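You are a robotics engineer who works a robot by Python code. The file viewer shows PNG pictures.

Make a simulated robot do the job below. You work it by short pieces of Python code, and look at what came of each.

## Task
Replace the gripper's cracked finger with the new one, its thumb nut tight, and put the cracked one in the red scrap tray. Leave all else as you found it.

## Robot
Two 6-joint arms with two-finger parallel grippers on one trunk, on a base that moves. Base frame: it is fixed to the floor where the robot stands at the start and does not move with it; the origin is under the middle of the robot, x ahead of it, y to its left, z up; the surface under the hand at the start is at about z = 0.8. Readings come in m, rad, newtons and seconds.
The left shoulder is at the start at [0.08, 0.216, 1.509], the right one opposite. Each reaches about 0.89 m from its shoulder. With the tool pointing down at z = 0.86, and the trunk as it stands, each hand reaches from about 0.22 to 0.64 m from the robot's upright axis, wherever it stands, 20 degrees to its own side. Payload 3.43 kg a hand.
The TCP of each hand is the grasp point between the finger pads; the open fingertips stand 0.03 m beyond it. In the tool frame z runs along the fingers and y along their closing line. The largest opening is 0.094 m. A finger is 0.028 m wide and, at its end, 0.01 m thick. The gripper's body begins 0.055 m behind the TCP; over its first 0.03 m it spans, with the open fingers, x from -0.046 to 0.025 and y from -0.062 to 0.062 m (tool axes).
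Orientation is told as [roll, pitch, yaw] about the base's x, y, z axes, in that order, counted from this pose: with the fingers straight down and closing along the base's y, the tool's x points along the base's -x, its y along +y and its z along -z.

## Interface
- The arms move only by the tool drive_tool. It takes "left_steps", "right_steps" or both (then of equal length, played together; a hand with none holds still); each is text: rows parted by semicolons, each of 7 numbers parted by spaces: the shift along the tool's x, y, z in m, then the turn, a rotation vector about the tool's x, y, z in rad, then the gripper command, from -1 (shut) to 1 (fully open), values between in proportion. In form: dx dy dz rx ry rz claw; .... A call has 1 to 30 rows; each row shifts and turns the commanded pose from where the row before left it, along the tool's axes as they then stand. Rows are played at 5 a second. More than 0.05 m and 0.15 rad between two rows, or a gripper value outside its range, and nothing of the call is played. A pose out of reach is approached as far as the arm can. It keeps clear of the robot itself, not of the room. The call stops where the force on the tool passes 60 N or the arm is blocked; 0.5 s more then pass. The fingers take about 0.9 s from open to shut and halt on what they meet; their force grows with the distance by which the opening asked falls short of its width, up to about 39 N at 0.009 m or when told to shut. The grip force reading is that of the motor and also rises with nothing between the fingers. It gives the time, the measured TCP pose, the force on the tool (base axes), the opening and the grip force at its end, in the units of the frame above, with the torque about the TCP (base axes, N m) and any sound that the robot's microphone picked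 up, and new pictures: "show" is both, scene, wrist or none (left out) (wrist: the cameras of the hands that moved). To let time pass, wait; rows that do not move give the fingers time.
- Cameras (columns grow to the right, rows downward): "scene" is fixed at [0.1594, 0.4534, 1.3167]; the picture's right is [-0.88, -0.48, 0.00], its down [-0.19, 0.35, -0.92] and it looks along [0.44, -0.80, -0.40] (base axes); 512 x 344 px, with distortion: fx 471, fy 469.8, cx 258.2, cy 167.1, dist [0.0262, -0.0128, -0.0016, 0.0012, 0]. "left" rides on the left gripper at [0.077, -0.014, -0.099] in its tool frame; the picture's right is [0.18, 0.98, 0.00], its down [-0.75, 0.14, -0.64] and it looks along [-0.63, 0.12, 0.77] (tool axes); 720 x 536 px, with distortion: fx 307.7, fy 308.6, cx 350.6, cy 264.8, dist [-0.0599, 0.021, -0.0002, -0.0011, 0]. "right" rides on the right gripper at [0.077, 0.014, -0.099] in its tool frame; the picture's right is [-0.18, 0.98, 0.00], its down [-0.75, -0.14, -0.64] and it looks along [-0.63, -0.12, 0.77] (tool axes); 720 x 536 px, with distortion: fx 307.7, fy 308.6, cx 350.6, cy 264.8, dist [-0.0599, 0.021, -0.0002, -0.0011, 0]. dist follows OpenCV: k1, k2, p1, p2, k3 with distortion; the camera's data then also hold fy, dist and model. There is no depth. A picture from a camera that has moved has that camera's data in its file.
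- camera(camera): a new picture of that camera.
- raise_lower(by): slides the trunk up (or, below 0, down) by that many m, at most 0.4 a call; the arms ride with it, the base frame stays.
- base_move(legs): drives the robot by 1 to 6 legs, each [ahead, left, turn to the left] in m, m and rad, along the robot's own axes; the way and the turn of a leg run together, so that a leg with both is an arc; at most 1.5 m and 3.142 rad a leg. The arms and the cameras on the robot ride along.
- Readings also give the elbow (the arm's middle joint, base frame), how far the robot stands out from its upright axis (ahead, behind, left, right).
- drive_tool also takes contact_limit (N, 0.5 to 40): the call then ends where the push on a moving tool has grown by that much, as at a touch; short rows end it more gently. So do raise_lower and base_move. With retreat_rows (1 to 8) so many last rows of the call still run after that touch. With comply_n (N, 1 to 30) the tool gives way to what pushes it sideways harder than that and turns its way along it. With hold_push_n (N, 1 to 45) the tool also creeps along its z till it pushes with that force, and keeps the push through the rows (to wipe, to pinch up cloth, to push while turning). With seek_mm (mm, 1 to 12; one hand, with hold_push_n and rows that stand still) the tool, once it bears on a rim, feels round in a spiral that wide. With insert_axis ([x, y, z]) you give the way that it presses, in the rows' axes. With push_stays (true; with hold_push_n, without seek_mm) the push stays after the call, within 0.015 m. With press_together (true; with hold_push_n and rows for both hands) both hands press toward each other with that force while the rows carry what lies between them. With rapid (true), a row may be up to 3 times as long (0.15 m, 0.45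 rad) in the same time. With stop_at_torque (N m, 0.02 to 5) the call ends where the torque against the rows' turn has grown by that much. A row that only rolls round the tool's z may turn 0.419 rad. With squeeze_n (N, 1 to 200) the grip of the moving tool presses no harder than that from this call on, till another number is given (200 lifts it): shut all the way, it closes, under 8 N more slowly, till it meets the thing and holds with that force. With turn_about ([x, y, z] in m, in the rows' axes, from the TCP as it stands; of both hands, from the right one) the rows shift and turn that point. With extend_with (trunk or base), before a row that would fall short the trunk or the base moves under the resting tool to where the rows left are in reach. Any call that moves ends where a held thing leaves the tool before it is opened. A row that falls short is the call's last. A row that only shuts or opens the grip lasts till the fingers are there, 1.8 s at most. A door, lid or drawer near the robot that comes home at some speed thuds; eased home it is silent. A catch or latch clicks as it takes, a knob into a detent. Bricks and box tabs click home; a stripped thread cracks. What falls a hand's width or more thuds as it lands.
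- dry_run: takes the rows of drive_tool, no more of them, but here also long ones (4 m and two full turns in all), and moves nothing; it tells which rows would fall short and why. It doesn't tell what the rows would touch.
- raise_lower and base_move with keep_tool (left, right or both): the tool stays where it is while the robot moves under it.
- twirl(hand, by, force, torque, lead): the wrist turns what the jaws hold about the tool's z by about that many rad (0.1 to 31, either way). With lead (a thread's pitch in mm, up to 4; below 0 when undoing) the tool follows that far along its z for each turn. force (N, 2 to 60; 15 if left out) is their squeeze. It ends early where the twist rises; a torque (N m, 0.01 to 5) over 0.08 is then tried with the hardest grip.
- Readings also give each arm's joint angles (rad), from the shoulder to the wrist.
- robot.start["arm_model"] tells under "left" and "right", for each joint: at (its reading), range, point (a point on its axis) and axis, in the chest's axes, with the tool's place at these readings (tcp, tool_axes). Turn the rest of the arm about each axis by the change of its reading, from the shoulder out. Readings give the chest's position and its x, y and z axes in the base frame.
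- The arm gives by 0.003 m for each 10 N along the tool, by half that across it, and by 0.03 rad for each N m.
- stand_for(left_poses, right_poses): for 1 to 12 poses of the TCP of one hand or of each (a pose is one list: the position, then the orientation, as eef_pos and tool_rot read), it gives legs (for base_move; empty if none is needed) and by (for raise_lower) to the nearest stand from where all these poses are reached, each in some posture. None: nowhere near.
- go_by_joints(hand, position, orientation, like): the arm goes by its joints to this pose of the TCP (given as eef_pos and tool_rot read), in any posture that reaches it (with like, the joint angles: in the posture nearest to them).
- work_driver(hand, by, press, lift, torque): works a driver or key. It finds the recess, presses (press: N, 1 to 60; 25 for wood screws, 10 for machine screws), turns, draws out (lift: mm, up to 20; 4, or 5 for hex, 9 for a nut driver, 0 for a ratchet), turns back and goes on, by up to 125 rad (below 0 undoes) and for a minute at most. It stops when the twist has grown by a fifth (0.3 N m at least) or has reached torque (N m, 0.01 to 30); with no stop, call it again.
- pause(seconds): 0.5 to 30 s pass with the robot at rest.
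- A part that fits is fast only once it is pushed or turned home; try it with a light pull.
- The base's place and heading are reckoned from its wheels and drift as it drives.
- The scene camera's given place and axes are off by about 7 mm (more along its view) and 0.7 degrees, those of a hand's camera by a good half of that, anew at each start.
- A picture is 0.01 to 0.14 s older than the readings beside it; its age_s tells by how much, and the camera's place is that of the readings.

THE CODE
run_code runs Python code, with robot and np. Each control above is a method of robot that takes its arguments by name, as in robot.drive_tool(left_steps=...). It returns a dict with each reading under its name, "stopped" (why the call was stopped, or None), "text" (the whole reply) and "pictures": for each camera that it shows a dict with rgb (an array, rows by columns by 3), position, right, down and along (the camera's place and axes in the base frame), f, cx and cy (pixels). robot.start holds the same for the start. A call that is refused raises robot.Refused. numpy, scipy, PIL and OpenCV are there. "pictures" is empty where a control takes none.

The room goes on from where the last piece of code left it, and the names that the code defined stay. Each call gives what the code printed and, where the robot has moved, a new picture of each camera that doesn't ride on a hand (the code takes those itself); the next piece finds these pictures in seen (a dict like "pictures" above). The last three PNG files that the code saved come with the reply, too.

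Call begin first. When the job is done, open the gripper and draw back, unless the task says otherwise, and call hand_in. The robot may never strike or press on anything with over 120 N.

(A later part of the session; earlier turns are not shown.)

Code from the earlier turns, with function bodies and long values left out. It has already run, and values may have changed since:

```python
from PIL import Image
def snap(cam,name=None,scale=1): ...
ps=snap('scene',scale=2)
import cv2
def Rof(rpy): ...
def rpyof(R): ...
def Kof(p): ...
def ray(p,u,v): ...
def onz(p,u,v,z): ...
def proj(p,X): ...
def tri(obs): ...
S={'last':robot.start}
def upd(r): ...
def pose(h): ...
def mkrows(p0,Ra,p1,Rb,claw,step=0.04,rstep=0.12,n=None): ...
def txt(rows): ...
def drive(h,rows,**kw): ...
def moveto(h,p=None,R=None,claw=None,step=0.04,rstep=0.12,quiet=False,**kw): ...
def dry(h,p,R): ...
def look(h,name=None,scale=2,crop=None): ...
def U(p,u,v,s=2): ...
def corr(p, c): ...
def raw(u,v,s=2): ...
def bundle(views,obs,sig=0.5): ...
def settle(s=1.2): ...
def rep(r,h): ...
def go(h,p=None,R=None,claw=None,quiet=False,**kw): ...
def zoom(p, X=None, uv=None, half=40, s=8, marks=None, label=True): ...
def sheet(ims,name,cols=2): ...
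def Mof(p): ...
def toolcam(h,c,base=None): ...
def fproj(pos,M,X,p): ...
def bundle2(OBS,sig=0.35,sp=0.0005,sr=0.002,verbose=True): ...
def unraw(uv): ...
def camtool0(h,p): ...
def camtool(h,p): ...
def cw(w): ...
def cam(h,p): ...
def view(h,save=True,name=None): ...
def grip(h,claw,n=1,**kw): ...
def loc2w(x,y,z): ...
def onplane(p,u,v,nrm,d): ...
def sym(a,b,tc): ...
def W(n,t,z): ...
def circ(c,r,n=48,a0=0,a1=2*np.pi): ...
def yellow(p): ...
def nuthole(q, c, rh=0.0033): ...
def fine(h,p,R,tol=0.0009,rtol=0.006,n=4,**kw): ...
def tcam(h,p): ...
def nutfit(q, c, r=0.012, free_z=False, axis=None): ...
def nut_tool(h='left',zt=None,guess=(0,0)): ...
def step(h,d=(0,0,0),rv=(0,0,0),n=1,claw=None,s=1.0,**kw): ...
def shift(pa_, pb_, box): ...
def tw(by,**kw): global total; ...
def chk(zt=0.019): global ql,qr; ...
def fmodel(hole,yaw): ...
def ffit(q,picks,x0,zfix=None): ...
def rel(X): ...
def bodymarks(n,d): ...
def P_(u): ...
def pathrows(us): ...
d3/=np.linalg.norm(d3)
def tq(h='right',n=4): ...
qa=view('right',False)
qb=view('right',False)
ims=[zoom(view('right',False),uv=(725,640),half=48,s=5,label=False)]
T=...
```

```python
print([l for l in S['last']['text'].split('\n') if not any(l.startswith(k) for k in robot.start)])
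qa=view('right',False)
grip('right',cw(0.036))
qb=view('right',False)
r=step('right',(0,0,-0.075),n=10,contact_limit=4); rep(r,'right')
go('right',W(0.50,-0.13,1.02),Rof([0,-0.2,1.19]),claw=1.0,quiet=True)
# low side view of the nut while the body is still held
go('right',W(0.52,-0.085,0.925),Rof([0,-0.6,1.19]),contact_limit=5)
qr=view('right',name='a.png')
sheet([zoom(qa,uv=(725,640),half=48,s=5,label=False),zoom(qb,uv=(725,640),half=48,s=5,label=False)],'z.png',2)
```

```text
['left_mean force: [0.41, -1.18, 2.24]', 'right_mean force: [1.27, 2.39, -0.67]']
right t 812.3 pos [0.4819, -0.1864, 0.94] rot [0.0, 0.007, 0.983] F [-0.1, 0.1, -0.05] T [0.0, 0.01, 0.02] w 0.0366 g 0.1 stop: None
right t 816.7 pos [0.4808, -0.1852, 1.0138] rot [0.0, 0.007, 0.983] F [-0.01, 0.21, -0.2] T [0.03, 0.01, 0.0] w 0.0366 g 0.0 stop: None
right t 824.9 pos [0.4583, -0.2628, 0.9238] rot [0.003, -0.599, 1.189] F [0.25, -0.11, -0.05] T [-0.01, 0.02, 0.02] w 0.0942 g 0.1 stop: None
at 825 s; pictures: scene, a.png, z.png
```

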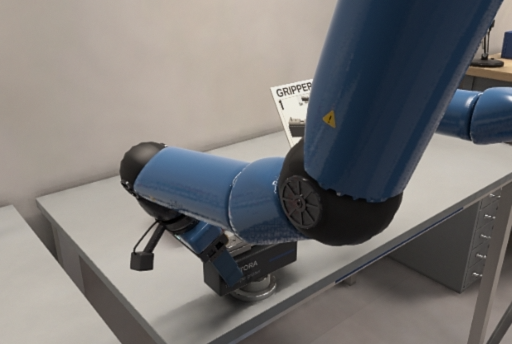

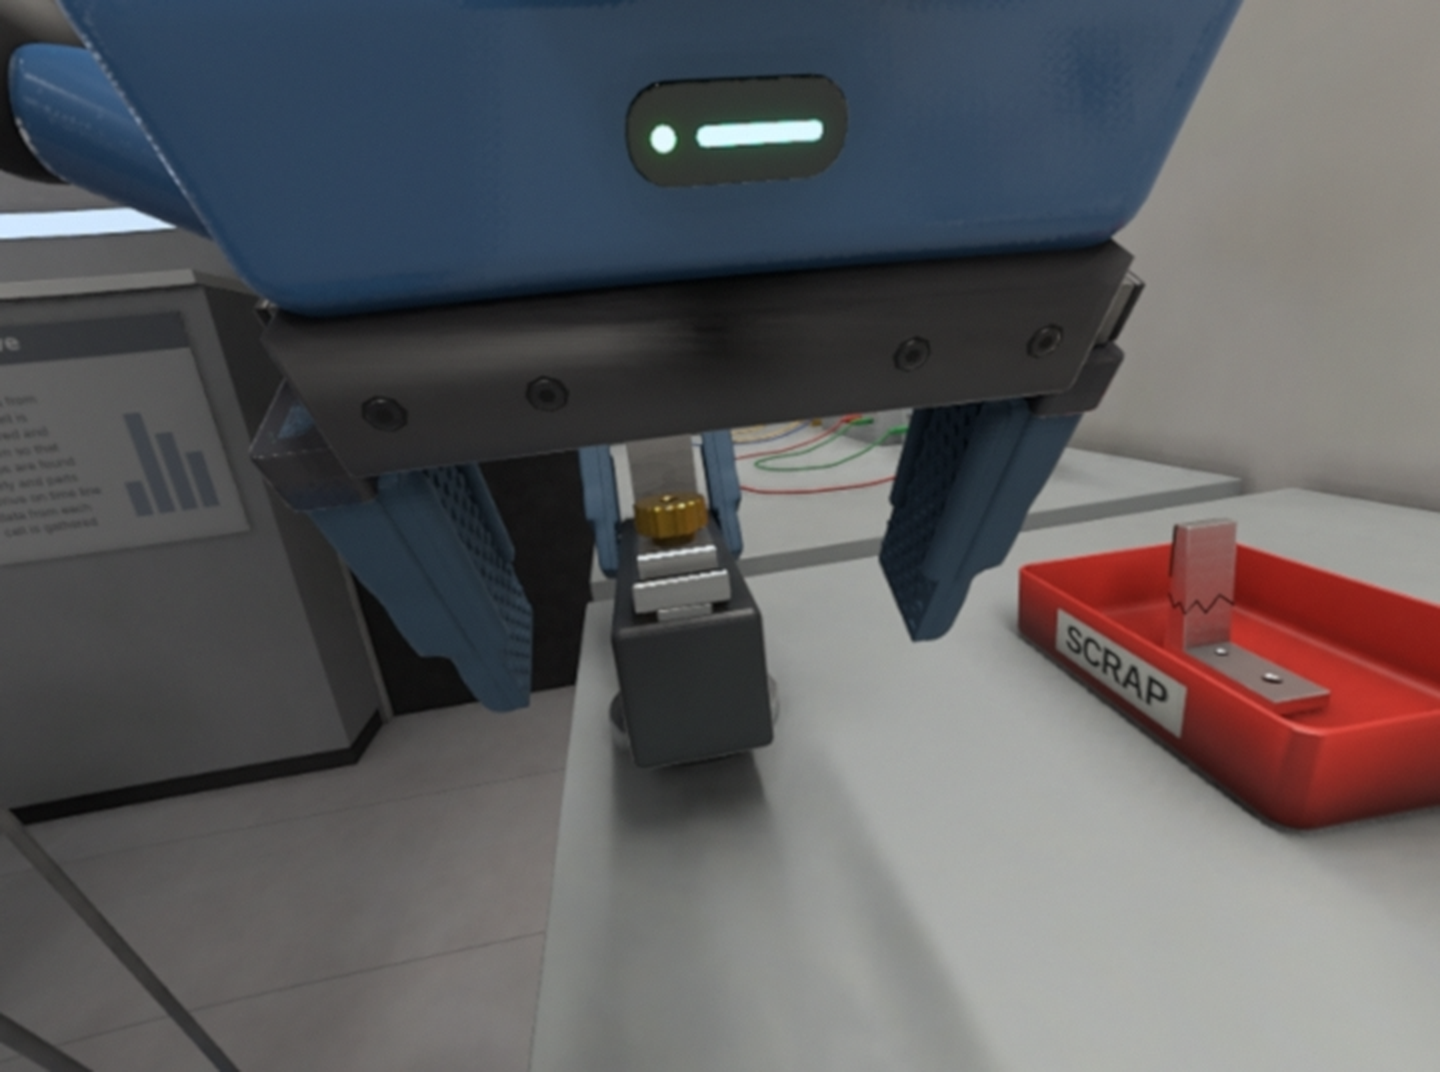

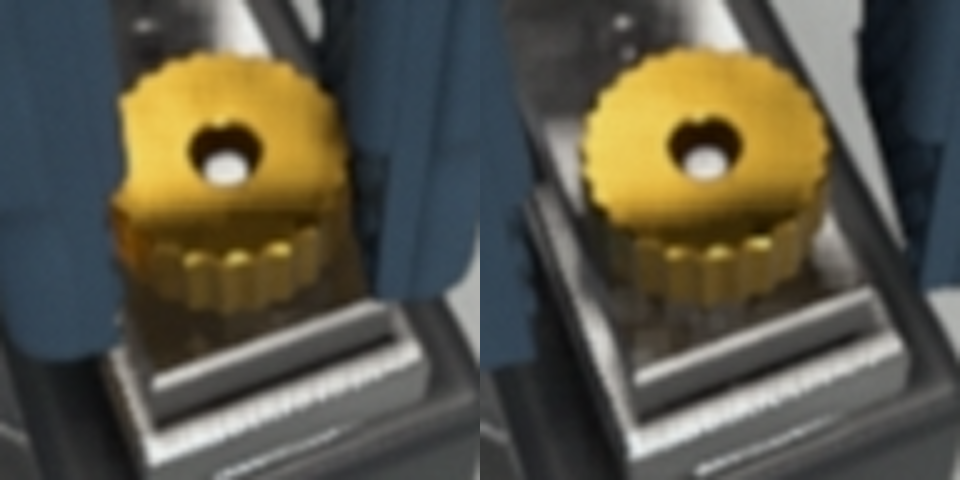

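```python
grip('left',-1,squeeze_n=8)
grip('left',cw(0.085),squeeze_n=200)
r=step('left',(0,0,-0.09),n=9,contact_limit=5); rep(r,'left')
go('left',W(0.56,0.30,1.05),Rof([0,-0.1,-1.2]),claw=1.0)
go('right',W(0.44,-0.10,0.96),Rof([0,-0.6,0.9]),quiet=True,contact_limit=6)
tp=W(0.43,0.045,0.935); Rs=Rof([0,-0.65,-0.38])
dry('right',tp,Rs)
```

```text
left t 826.3 pos [0.5316, -0.0619, 0.8855] rot [-0.002, -0.497, -1.956] F [0.25, 0.4, 0.95] T [-0.05, -0.17, 0.04] w 0.0562 g 9.2 stop: None
left t 827.9 pos [0.5318, -0.062, 0.8852] rot [-0.002, -0.497, -1.956] F [-0.07, -0.24, 0.09] T [0.0, 0.02, 0.01] w 0.0843 g 0.1 stop: None
left t 832.9 pos [0.5475, -0.0216, 0.9646] rot [-0.002, -0.497, -1.956] F [-0.08, 0.03, -0.06] T [-0.01, 0.03, -0.01] w 0.0843 g 0.0 stop: None
left t 836.4 pos [0.6286, 0.0844, 1.0488] rot [0.001, -0.099, -1.197] F [-0.05, -0.12, 0.15] T [0.02, 0.01, 0.02] w 0.0942 g 0.0 stop: None
every row is in reach
at 842 s; pictures: scene
```

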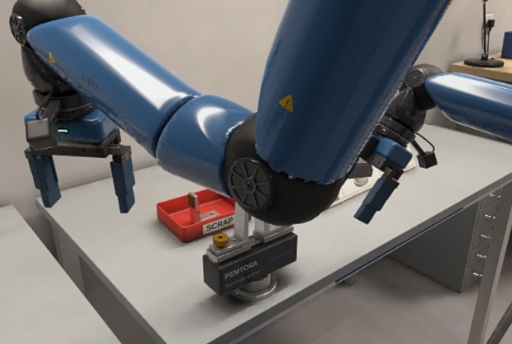

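```python
dry('right',W(0.40,-0.06,0.96),Rof([0,-0.6,0.0]))
go('right',W(0.40,-0.06,0.96),Rof([0,-0.6,0.0]),quiet=True,contact_limit=6)
go('right',W(0.42,0.035,0.94),Rof([0,-0.62,-0.38]),contact_limit=6)
qs=view('right',name='a.png')
n3=np.array([0.4815,-0.186,0.921]); l3=n3+0.1235*d3
sheet([zoom(qs,l3-[0,0,0.01],half=36,s=10,label=False),zoom(qs,n3-[0,0,0.01],half=36,s=10,label=False)],'z.png',2)
```

```text
every row is in reach
right t 851.2 pos [0.4061, -0.1172, 0.9393] rot [0.005, -0.619, -0.387] F [-0.28, -0.1, -0.29] T [0.01, 0.0, 0.03] w 0.0942 g 0.1 stop: None
at 851 s; pictures: scene, a.png, z.png
```

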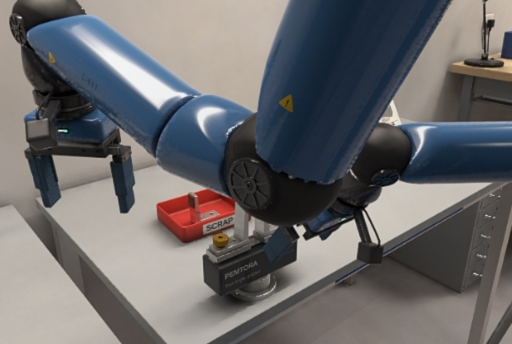

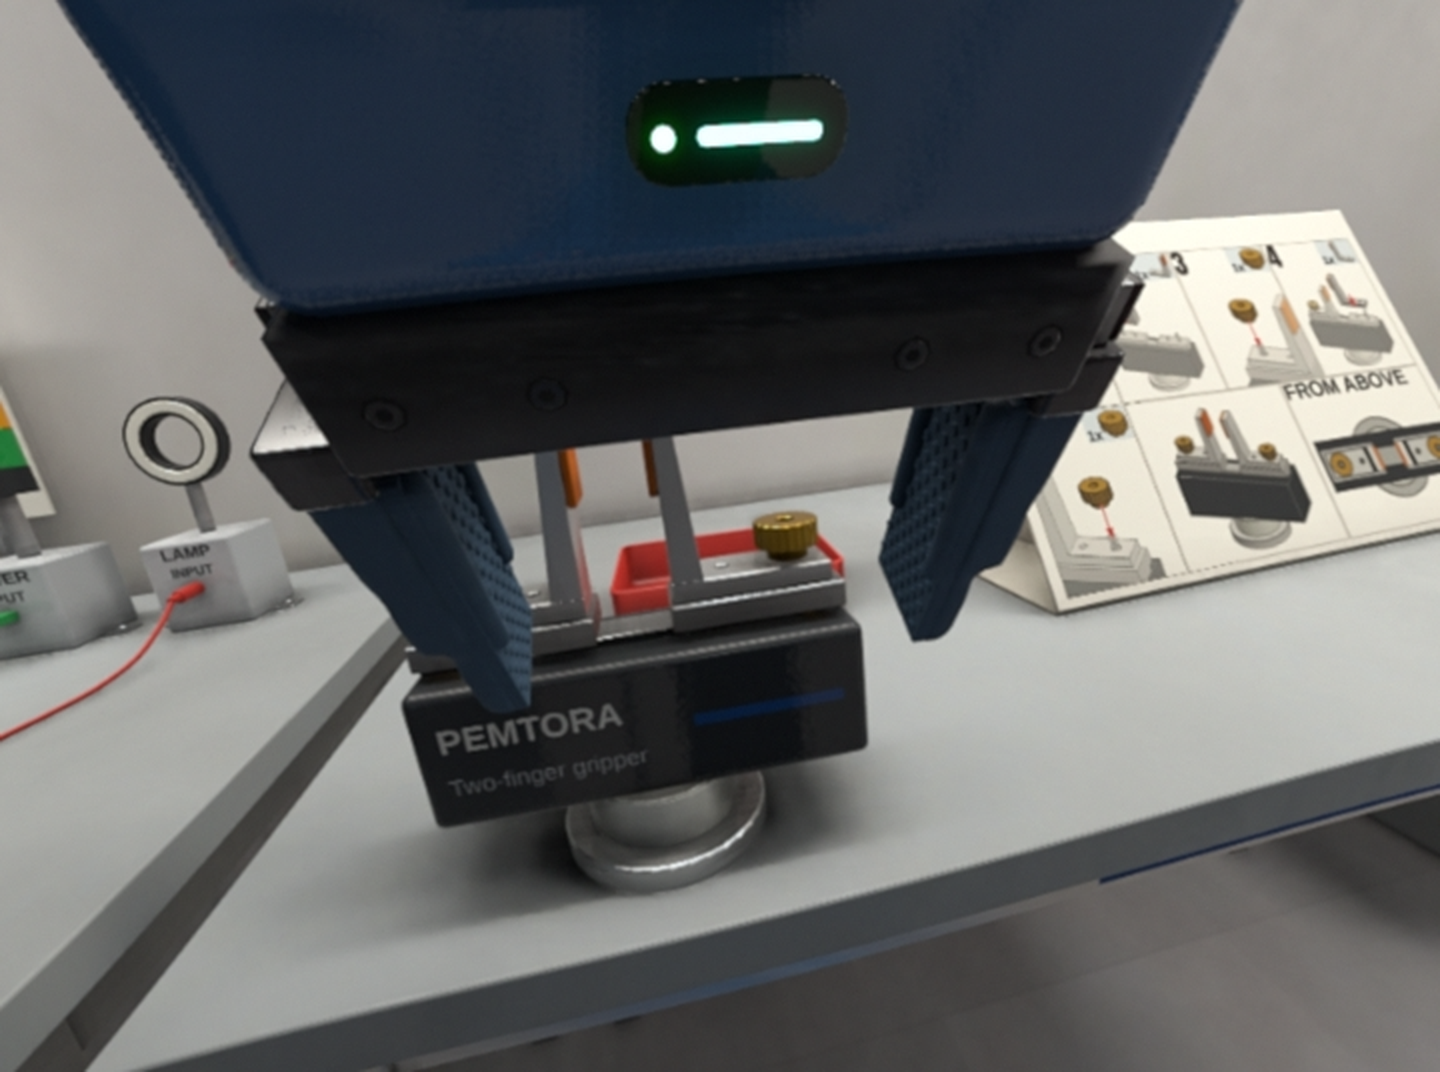

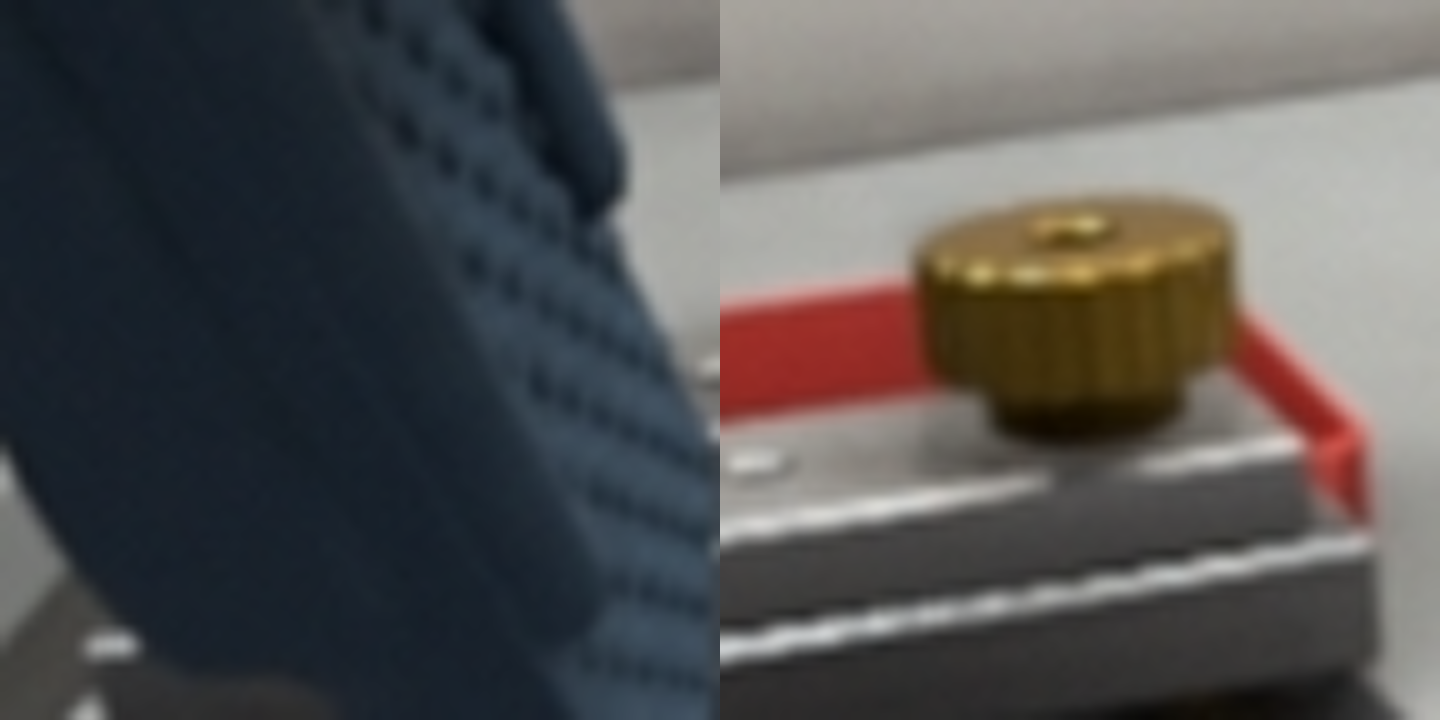

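```python
go('left',W(0.58,0.42,1.05),Rof([0,0,-0.4]),quiet=True)
p0,Ra=pose('right'); dry('right',p0+0.1235*d3,Ra)
r=step('right',Ra.T@(0.1235*d3),n=8,contact_limit=6); rep(r,'right')
qs2=view('right',False)
sheet([zoom(qs2,l3-[0,0,0.01],half=36,s=10,label=False),zoom(qs,n3-[0,0,0.01],half=36,s=10,label=False)],'z.png',2)
```

```text
right hand would fall short: row 1, 2 (row 1: the arm would meet the robot's body; short by 0.008 m and 0.0 rad; no clear posture reaches the last pose from here; it does with the base 0.0 m ahead and 0.1 to the left; it does with the tool turned by [0.192, 0.489, 0.0] rad about the base axes; with extend_with the robot looks for a place from which the rows are in reach)
right t 858.0 pos [0.4277, -0.0659, 0.9391] rot [0.005, -0.619, -0.387] F [-0.02, -0.1, -0.24] T [-0.01, -0.01, 0.03] w 0.0942 g 0.1 stop: None
at 858 s; pictures: scene, z.png
```

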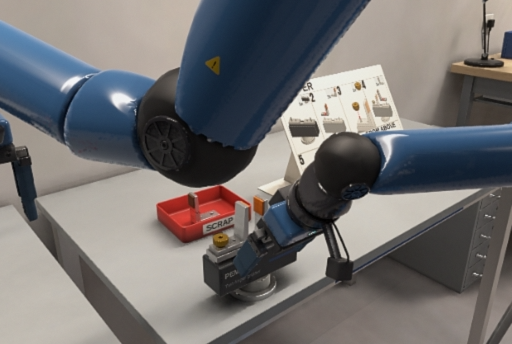

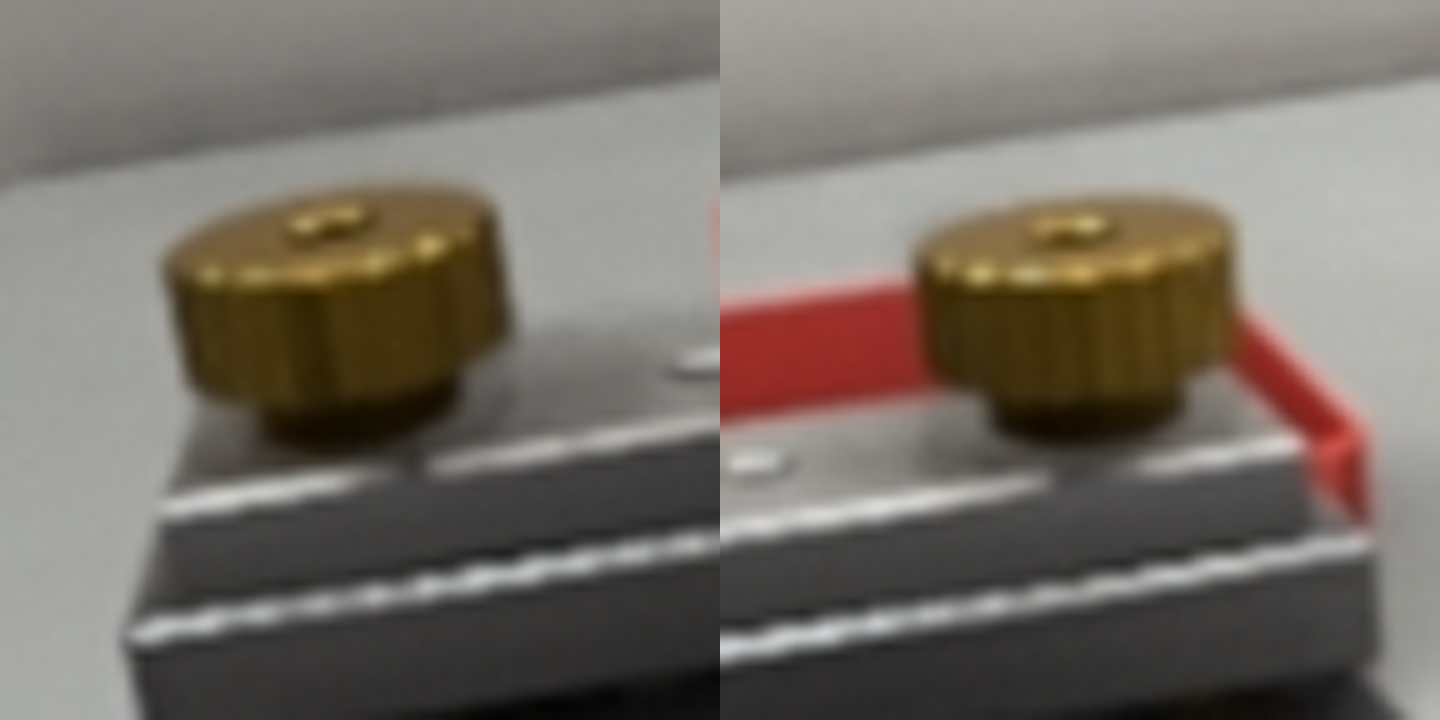

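```python
go('right',W(0.41,-0.04,0.97),Rof([0,-0.6,-0.3]),contact_limit=6)
go('right',W(0.50,-0.04,1.09),Rof([0,-0.3,-0.36]),contact_limit=6)
qf=view('right',name='a.png')
go('right',W(0.50,-0.20,1.13),Rof([0,-0.55,0.0]))
go('left',W(0.56,0.52,1.12),Rof([0,-0.5,0.0]))
r=settle(2); print(r['text'])
pf=robot.camera(camera='scene')['pictures']['scene']
Image.fromarray(np.vstack([cv2.resize(x['rgb'][150:320,130:430],None,fx=4,fy=4,interpolation=cv2.INTER_CUBIC) for x in (ps,pf)])).save('z.png')
```

```text
right t 864.9 pos [0.3696, -0.179, 0.9695] rot [-0.007, -0.601, -0.296] F [0.1, -0.13, -0.01] T [0.0, -0.03, 0.0] w 0.0942 g 0.0 stop: None
right t 872.6 pos [0.4557, -0.2153, 1.0922] rot [0.004, -0.299, -0.357] F [-0.19, -0.08, 0.19] T [0.02, -0.01, 0.03] w 0.0942 g 0.0 stop: None
right t 875.4 pos [0.3954, -0.3644, 1.1278] rot [0.001, -0.553, -0.004] F [0.24, -0.14, -0.18] T [0.03, 0.0, -0.01] w 0.0942 g 0.1 stop: None
left t 878.3 pos [0.7058, 0.2901, 1.1201] rot [0.002, -0.498, -0.001] F [0.06, 0.23, 0.0] T [-0.02, -0.03, -0.02] w 0.0942 g 0.1 stop: None
time: 880.3
left_eef_pos: [0.7059, 0.29, 1.1201]
left_tool_rot: [0.002, -0.498, -0.001]
left_contact_force: [-0.8, 0.7, 0.2]
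left_mean force: [-0.08, -0.03, -0.11]
left_ft_torque: [-0.01, 0.01, -0.01]
left_width: 0.0942
left_grasp_force: 0.0
left_joint angles: [0.646, 0.337, 0.0, 1.765, 0.147, -1.621, -0.271]
left_elbow: [0.3312, 0.2008, 1.1722]
right_eef_pos: [0.3955, -0.3642, 1.1278]
right_tool_rot: [0.001, -0.553, -0.004]
right_contact_force: [0.0, -0.6, 0.2]
right_mean force: [-0.07, -0.06, -0.12]
right_ft_torque: [-0.01, 0.03, 0.01]
right_width: 0.0942
right_grasp_force: 0.0
right_joint angles: [0.084, -0.112, 0.0, 2.346, 0.215, -1.717, -0.326]
right_elbow: [0.0361, -0.2537, 1.1347]
trunk travel left (down, up): [-0.832, 0.008]
robot x, y, heading: [0.0327, -0.0257, -0.332]
stands out: [0.573, 0.404, 0.58, 0.353]
chest position: [0.0359, -0.0257, 1.5016]
chest axes: [[0.945, -0.3271, -0.0002], [0.3271, 0.945, -0.0001], [0.0002, 0.0, 1.0]]
at 880 s; pictures: scene, a.png, z.png
```

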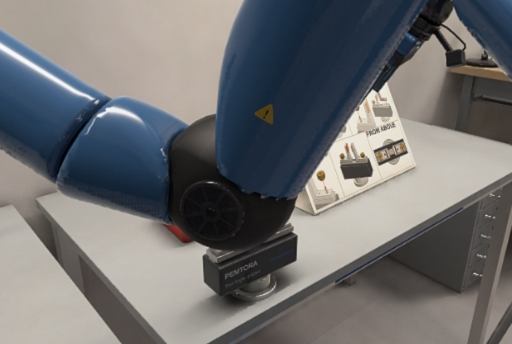

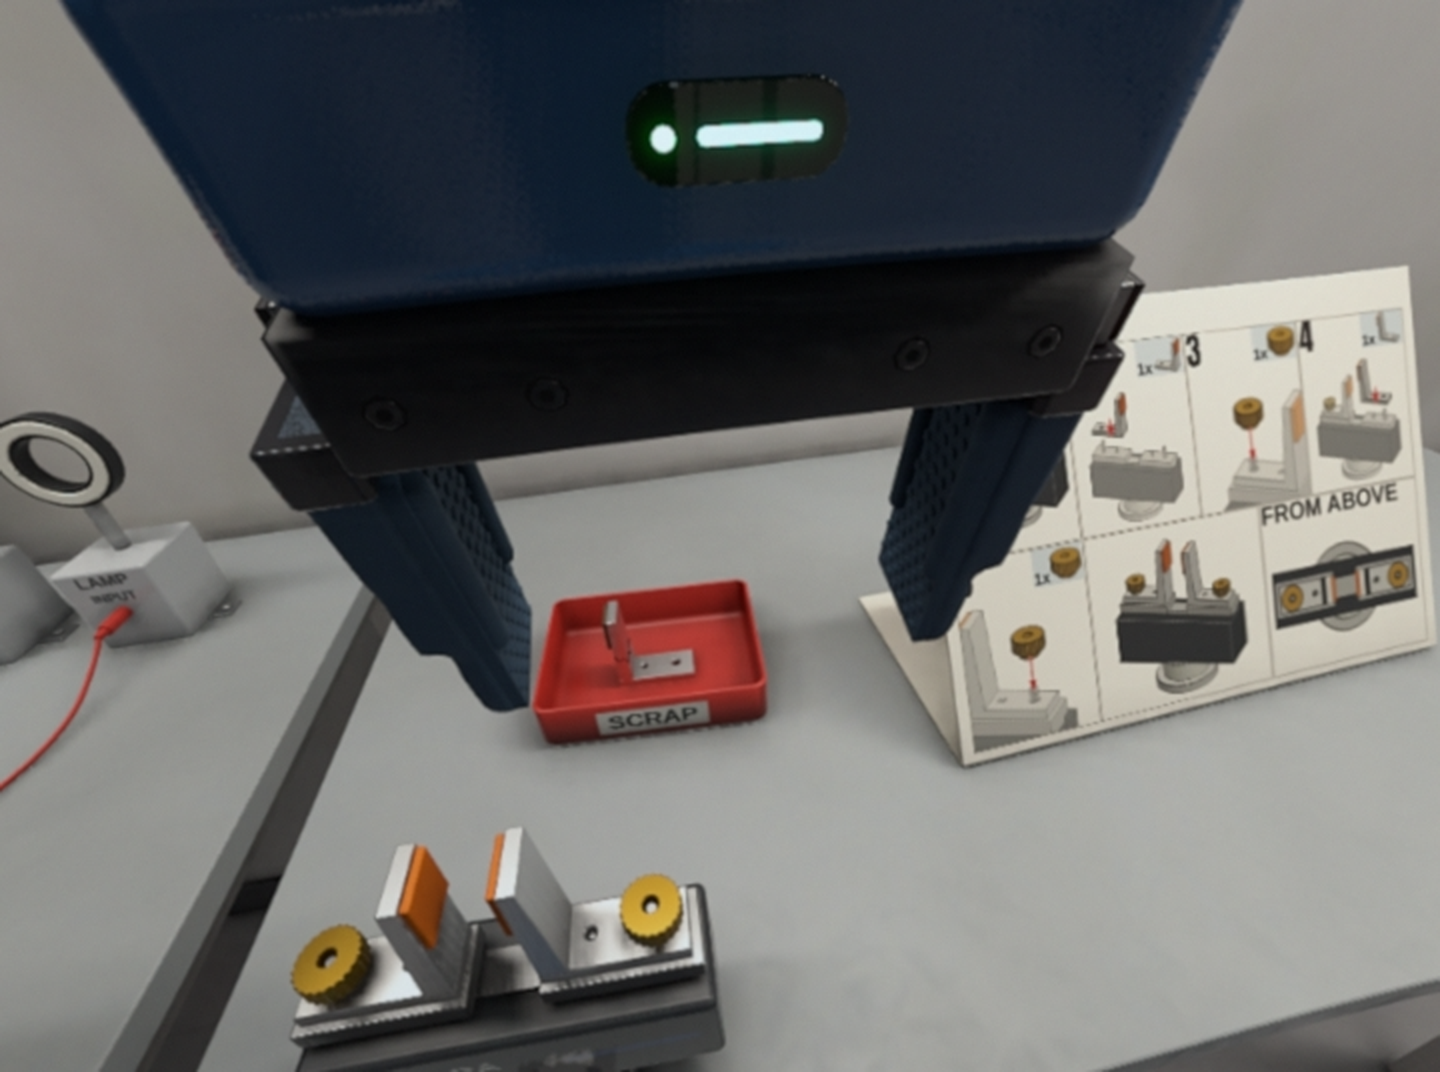

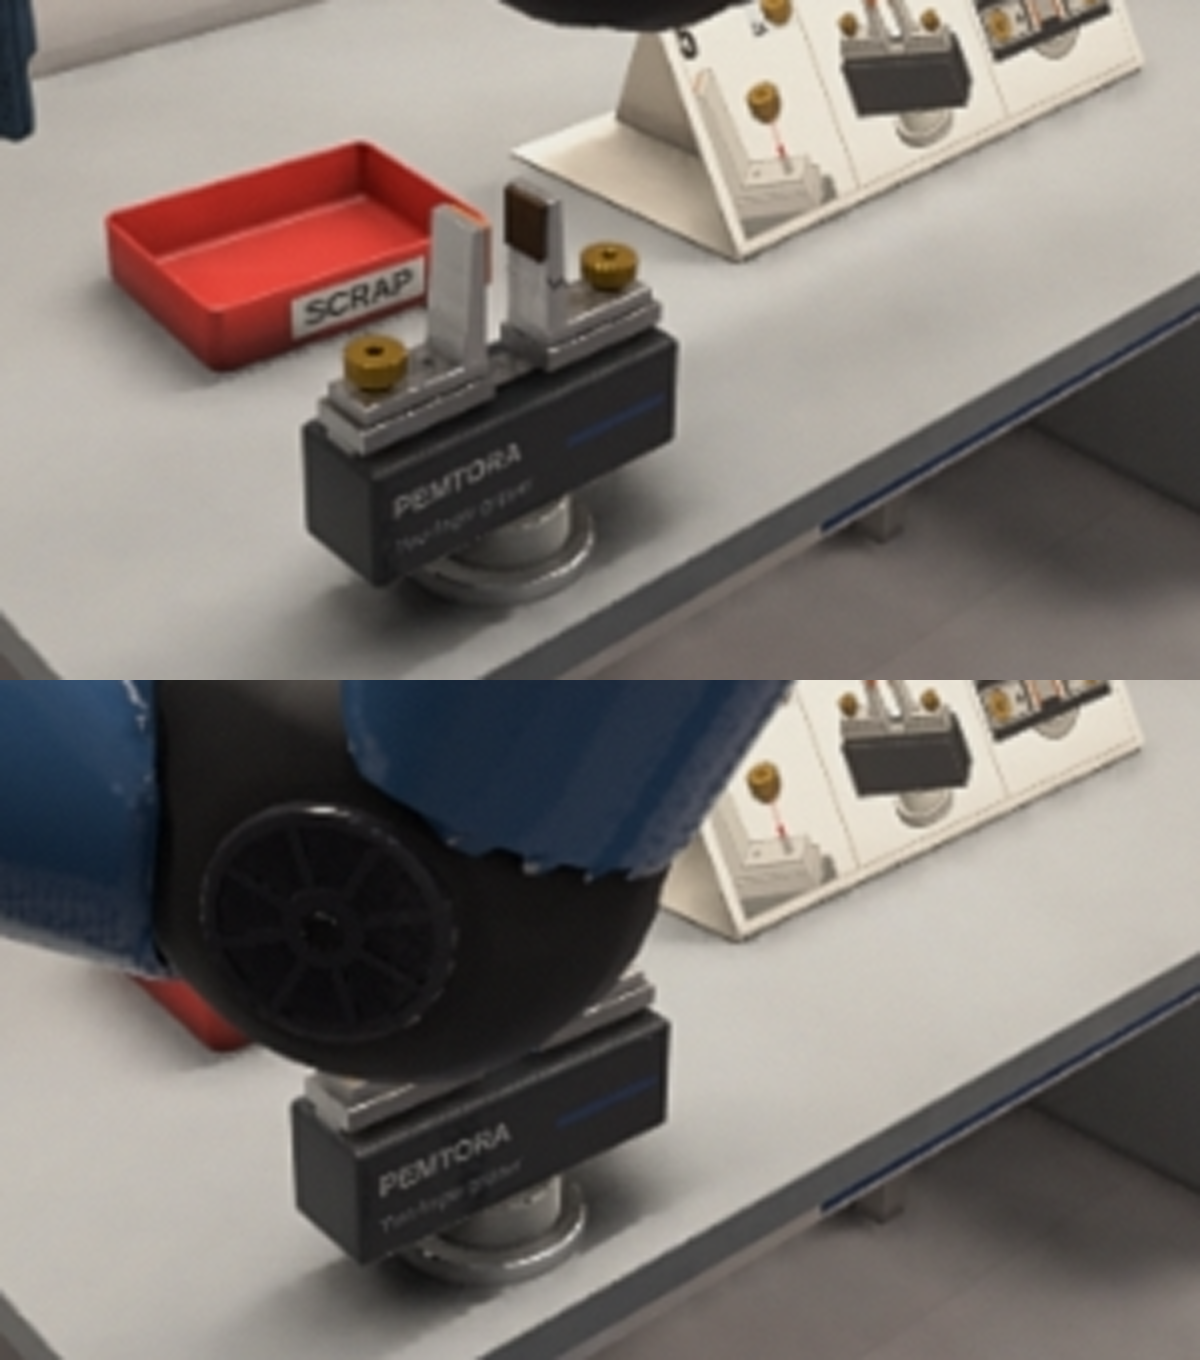

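Request:
hand_in()

```text
Handed in.
```

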